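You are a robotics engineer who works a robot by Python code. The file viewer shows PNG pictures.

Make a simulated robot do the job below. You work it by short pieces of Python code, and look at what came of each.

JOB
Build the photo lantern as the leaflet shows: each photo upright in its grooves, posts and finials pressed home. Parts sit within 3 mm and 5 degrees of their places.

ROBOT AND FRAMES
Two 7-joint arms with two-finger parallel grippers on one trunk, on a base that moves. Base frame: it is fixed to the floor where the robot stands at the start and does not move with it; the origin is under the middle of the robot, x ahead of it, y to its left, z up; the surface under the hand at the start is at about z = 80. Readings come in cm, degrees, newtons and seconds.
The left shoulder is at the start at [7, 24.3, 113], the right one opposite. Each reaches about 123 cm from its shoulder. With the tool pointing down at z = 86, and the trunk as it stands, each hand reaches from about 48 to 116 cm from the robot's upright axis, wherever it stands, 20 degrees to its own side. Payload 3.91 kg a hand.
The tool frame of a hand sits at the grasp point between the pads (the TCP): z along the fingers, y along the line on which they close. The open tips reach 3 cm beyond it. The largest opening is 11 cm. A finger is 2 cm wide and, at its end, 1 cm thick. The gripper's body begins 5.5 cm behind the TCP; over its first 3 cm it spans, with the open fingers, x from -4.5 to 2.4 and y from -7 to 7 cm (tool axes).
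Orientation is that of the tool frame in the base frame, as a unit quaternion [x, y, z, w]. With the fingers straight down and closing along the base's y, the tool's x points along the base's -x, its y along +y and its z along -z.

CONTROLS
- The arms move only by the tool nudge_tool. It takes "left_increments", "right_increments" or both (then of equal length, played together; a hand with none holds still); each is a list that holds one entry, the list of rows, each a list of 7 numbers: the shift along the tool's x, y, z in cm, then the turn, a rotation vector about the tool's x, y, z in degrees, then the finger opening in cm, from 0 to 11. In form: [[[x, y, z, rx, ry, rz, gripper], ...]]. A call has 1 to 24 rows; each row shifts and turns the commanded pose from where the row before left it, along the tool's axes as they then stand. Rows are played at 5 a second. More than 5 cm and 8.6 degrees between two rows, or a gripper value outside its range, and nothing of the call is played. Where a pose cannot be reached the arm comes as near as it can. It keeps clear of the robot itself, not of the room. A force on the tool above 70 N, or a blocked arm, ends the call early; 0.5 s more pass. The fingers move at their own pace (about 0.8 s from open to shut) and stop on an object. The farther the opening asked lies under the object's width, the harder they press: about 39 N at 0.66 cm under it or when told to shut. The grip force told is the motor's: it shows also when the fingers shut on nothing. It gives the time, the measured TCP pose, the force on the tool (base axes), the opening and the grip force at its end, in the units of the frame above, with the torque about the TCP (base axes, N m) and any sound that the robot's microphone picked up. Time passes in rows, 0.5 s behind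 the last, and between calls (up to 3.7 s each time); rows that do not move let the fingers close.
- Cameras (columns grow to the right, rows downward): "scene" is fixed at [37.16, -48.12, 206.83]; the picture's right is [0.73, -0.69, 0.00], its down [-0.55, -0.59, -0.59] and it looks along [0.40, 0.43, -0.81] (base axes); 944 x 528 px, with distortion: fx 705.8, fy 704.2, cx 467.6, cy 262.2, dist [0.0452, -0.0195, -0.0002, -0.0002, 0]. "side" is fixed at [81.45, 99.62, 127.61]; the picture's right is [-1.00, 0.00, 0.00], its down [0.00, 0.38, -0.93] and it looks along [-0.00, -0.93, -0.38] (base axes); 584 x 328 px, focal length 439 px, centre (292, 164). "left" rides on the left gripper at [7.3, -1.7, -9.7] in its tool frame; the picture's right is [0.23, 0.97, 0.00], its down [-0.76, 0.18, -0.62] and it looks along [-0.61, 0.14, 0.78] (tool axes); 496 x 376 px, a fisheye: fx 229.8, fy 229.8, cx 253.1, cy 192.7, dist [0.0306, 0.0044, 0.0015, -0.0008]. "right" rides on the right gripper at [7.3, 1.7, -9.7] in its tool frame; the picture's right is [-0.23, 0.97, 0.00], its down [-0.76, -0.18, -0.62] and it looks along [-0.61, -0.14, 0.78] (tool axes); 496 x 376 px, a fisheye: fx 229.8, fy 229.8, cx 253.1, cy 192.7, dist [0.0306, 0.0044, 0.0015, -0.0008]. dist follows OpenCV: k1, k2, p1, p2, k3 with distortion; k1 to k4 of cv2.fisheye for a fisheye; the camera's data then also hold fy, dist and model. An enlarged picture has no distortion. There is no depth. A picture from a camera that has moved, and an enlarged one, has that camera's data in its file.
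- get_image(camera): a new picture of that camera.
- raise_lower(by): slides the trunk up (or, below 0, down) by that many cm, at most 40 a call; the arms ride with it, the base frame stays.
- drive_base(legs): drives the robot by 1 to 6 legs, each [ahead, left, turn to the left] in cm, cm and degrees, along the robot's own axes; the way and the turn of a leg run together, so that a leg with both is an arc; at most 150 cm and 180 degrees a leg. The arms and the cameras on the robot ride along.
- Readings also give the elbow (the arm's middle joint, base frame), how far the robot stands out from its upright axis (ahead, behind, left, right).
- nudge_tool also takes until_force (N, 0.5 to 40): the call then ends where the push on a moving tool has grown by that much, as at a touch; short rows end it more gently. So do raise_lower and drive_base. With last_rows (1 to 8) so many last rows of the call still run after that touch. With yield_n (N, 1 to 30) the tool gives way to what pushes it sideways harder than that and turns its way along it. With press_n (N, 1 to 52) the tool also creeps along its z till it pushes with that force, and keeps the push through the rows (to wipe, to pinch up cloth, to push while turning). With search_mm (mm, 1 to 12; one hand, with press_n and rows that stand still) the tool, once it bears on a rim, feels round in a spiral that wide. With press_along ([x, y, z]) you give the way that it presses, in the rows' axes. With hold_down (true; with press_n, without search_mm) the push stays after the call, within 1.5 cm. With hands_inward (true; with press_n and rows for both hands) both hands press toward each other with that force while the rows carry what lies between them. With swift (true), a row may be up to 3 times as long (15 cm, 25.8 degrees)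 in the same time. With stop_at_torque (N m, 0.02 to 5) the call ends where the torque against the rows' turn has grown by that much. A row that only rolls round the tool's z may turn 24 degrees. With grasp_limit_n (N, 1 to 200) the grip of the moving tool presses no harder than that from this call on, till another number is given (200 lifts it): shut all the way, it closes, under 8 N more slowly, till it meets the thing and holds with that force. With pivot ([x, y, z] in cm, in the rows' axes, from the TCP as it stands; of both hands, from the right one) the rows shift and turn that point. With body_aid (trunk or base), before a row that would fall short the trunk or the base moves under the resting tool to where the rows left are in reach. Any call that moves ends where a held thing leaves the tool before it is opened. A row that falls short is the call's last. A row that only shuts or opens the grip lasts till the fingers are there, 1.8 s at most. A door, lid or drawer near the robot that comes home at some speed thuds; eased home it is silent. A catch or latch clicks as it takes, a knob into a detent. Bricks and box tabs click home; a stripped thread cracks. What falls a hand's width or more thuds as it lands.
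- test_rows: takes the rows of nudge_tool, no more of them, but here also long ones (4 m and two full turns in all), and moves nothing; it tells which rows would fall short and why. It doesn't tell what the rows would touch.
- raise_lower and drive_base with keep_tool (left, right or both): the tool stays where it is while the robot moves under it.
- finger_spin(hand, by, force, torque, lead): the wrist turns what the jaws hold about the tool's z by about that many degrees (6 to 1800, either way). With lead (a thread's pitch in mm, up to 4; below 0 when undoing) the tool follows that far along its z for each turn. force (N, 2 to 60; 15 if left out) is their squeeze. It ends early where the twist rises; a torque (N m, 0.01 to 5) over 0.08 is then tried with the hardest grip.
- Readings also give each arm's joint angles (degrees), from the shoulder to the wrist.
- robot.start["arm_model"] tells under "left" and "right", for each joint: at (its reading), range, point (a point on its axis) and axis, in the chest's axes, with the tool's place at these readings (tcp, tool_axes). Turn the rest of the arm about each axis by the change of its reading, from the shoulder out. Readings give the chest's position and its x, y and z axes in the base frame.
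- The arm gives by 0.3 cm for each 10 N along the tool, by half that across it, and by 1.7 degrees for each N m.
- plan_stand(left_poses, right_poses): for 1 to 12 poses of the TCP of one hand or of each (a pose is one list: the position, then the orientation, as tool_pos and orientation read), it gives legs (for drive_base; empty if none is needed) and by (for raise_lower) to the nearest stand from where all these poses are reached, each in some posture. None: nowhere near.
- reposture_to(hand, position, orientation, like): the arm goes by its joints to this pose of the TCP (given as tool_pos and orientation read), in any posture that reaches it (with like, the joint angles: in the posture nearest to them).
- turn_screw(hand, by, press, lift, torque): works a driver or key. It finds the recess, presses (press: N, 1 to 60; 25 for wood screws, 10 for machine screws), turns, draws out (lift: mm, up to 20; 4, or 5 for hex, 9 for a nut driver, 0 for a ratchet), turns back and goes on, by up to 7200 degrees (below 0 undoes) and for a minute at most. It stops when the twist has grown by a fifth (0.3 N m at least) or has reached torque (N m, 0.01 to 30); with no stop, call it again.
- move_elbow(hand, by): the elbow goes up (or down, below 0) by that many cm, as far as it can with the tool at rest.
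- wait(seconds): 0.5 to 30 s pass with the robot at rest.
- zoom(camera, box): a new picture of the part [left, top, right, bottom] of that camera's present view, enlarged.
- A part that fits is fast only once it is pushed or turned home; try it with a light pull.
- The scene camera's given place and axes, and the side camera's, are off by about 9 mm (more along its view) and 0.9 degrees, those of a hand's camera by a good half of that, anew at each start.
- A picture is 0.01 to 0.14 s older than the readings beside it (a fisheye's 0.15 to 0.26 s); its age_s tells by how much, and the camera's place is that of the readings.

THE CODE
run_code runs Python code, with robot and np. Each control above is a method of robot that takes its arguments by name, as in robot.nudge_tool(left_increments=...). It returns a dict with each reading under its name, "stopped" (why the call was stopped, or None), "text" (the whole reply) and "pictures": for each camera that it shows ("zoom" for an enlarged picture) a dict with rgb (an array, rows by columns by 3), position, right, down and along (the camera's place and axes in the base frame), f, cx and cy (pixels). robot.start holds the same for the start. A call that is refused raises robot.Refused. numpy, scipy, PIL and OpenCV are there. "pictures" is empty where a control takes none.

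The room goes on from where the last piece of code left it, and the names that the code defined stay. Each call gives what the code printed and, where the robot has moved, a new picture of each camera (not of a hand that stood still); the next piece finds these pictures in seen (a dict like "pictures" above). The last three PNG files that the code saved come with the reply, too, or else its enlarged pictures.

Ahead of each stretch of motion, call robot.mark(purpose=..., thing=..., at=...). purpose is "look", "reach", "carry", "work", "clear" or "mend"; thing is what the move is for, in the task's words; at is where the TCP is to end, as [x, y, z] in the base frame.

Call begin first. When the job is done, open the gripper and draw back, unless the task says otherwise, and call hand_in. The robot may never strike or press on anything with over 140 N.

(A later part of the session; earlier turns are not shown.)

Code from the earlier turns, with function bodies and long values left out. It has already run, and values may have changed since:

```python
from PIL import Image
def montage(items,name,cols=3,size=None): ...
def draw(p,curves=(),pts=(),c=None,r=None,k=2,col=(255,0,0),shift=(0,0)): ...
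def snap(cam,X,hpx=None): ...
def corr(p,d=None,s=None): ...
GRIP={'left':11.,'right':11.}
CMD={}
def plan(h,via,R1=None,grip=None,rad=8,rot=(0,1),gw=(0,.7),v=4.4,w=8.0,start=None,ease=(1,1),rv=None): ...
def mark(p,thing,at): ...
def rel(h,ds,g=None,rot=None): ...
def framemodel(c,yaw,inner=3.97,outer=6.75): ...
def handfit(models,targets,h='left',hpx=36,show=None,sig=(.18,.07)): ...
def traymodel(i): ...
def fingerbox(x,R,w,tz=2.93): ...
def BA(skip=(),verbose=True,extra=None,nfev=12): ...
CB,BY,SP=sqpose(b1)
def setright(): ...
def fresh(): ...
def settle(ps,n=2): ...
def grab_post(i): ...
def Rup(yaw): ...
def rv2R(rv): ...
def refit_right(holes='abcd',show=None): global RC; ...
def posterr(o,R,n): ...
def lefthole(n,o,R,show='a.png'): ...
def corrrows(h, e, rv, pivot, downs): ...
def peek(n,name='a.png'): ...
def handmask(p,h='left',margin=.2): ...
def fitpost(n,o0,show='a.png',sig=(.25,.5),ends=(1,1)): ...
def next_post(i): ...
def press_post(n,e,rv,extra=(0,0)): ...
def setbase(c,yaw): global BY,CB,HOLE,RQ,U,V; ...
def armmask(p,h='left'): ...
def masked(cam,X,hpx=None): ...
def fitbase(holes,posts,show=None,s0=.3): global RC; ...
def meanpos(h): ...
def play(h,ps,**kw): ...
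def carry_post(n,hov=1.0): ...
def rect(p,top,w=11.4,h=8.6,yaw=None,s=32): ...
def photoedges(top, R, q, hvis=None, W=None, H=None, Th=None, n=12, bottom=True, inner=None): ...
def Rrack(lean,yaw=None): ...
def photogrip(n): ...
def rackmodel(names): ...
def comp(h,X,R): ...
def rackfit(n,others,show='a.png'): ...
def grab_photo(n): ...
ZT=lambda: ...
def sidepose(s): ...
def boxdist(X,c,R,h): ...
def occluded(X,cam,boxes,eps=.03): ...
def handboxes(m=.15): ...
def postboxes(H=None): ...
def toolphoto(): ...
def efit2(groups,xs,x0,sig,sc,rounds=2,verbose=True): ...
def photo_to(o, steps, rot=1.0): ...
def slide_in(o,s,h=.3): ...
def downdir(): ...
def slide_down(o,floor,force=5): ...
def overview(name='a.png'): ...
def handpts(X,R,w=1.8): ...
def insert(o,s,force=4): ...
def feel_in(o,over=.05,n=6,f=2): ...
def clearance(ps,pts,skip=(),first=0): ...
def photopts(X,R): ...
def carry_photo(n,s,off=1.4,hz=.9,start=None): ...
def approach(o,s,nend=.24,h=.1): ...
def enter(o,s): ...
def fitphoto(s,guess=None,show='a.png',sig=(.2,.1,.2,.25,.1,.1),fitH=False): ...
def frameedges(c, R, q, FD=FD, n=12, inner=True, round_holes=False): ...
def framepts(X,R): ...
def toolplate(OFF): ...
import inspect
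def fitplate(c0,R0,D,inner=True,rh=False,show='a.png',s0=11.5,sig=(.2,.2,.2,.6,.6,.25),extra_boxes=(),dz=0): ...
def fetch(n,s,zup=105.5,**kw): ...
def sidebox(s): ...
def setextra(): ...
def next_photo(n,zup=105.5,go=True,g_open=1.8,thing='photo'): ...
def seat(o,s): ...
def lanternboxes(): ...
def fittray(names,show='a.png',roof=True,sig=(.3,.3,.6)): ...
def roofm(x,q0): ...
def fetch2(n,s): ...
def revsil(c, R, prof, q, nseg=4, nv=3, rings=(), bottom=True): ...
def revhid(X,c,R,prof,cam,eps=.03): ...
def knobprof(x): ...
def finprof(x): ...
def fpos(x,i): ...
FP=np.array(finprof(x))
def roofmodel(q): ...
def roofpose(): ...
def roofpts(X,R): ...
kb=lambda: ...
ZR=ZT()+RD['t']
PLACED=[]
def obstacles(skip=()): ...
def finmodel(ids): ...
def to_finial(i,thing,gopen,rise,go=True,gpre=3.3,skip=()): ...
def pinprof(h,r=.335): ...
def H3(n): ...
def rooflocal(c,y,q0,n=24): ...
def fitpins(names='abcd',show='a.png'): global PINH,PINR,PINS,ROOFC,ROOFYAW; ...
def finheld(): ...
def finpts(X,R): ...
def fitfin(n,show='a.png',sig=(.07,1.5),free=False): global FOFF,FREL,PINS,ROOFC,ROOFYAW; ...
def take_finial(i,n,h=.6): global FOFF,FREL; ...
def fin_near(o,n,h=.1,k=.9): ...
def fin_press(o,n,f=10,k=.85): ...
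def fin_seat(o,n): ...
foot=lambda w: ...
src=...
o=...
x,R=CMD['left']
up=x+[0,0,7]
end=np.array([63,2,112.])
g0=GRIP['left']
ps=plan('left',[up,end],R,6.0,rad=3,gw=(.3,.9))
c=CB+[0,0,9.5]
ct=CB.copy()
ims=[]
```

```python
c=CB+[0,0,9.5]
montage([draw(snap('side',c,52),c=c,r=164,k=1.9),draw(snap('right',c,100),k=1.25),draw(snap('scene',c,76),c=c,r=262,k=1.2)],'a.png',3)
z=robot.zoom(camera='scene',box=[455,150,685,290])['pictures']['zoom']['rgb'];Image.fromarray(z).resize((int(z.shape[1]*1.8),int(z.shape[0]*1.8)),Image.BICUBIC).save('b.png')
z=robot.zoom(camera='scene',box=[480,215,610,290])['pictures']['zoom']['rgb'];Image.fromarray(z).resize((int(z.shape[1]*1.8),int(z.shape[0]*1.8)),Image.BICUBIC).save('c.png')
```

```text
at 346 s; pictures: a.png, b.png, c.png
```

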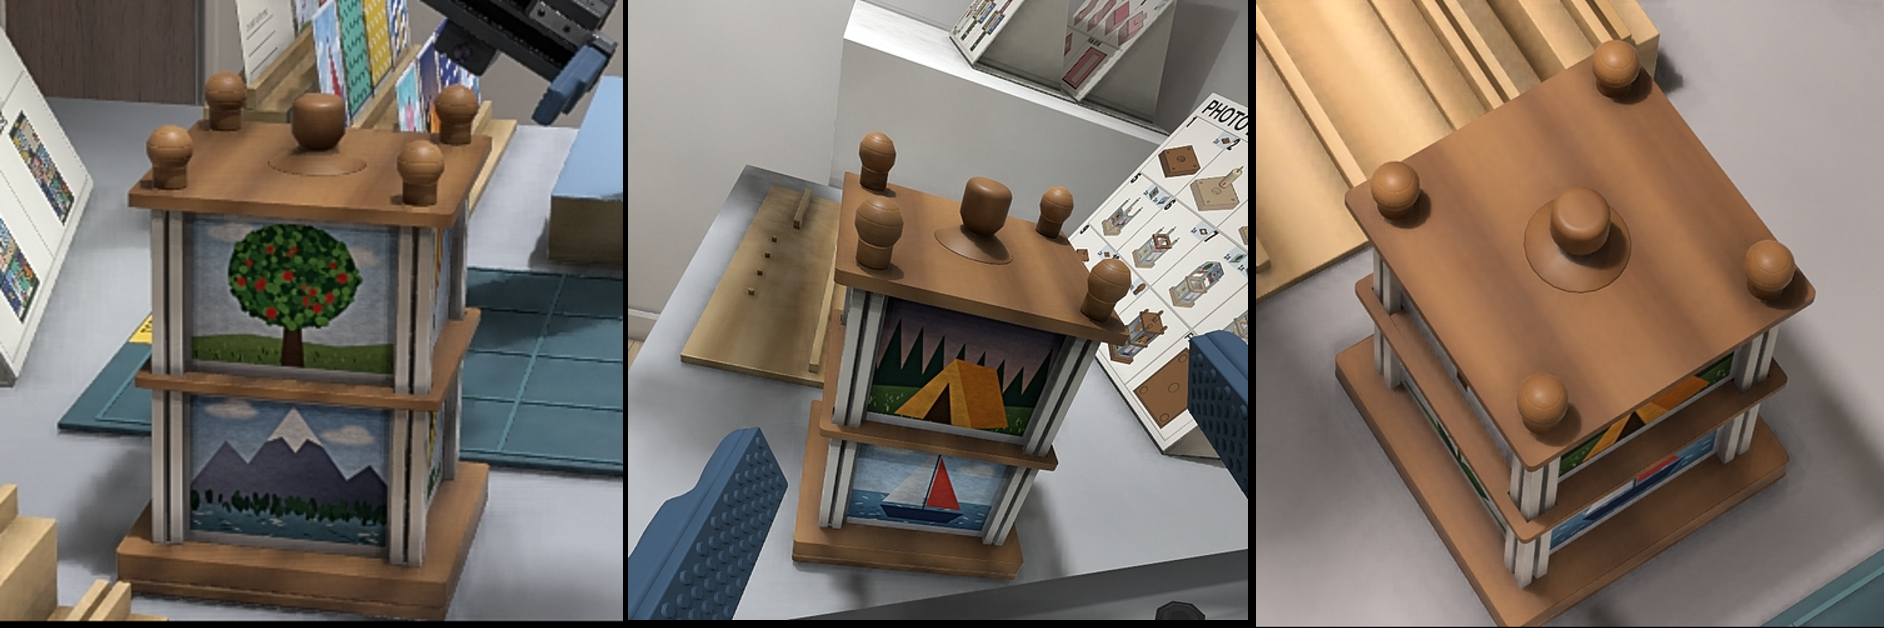

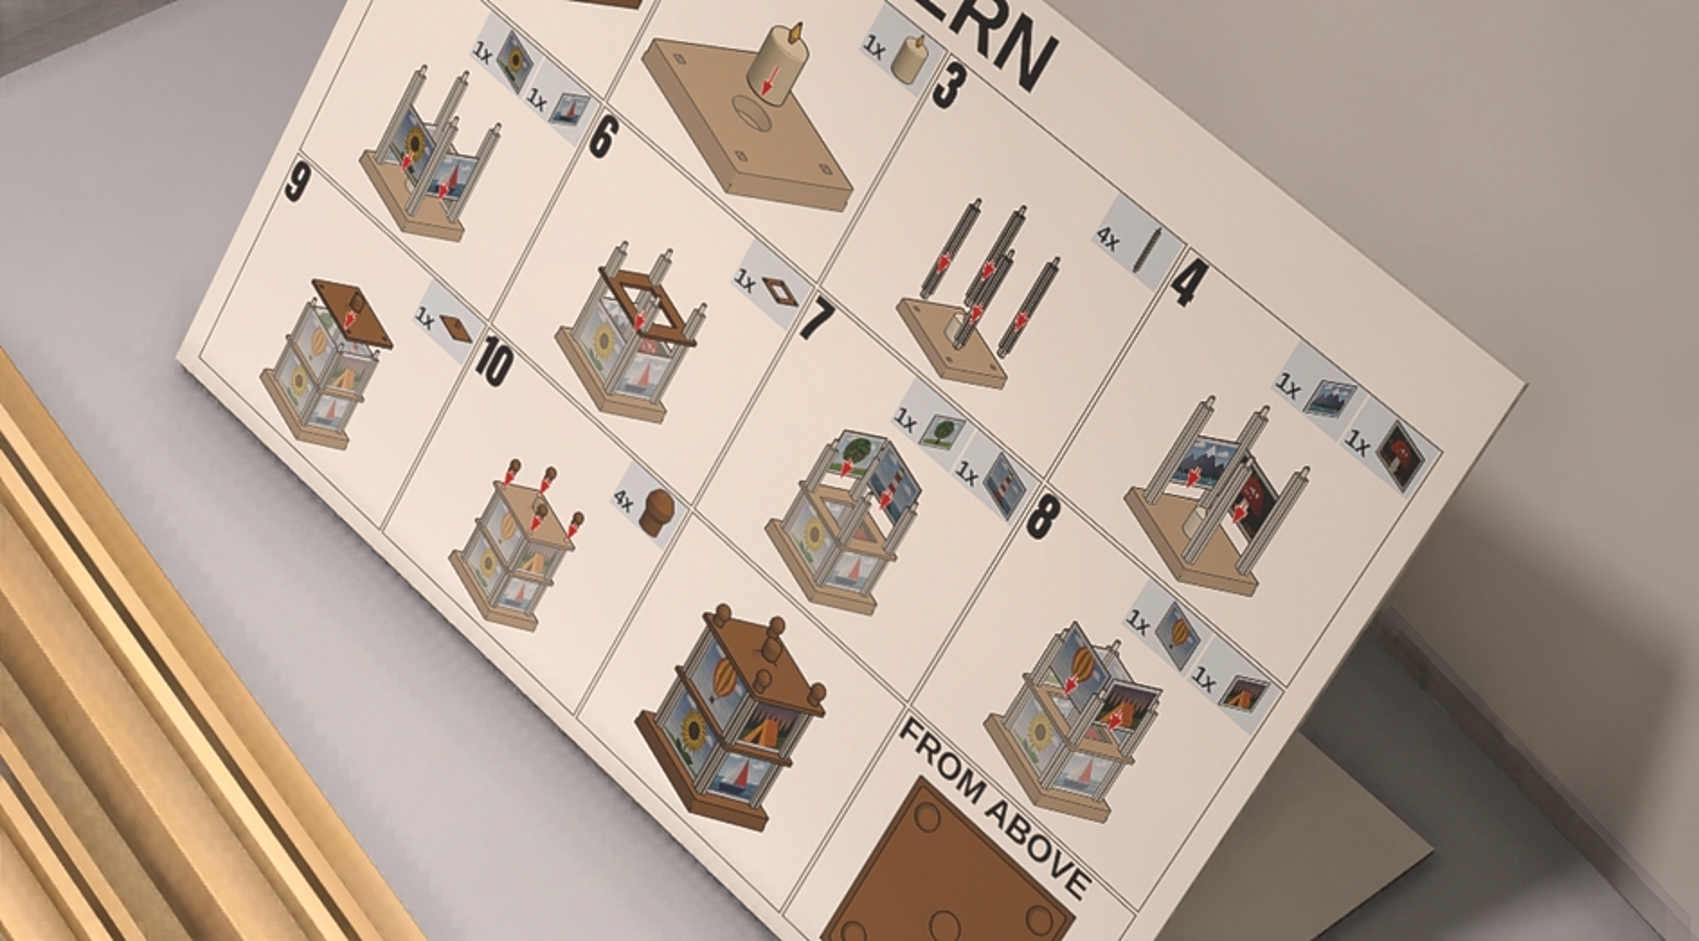

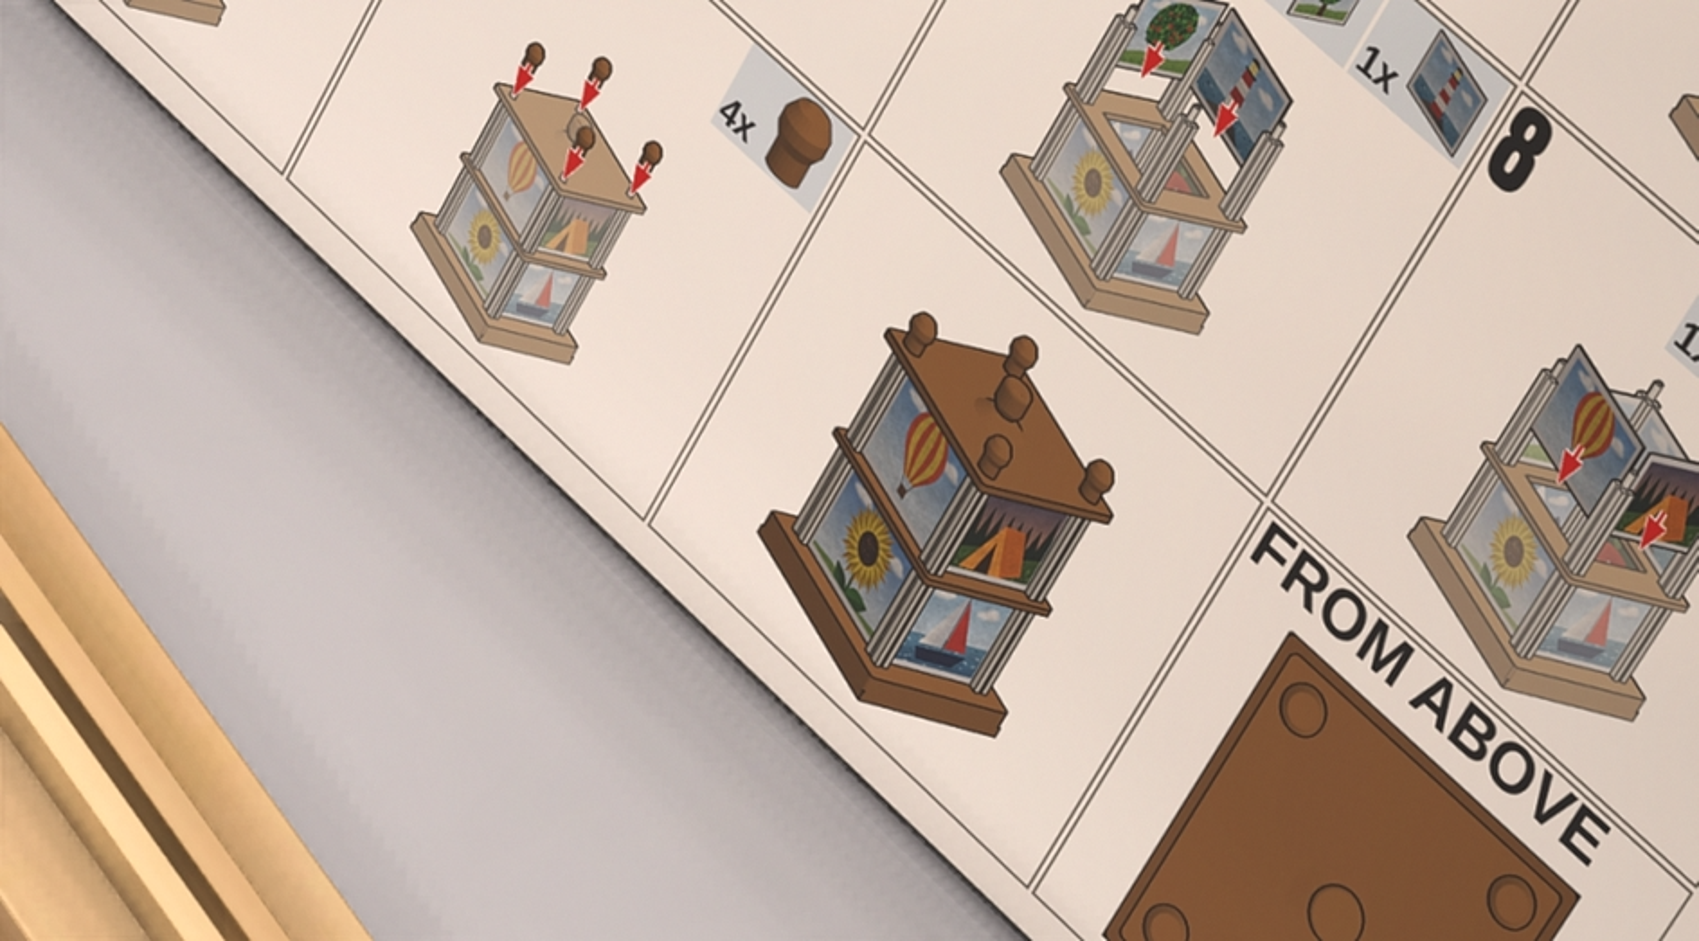

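Request:
hand_in()

```text
Handed in.
```

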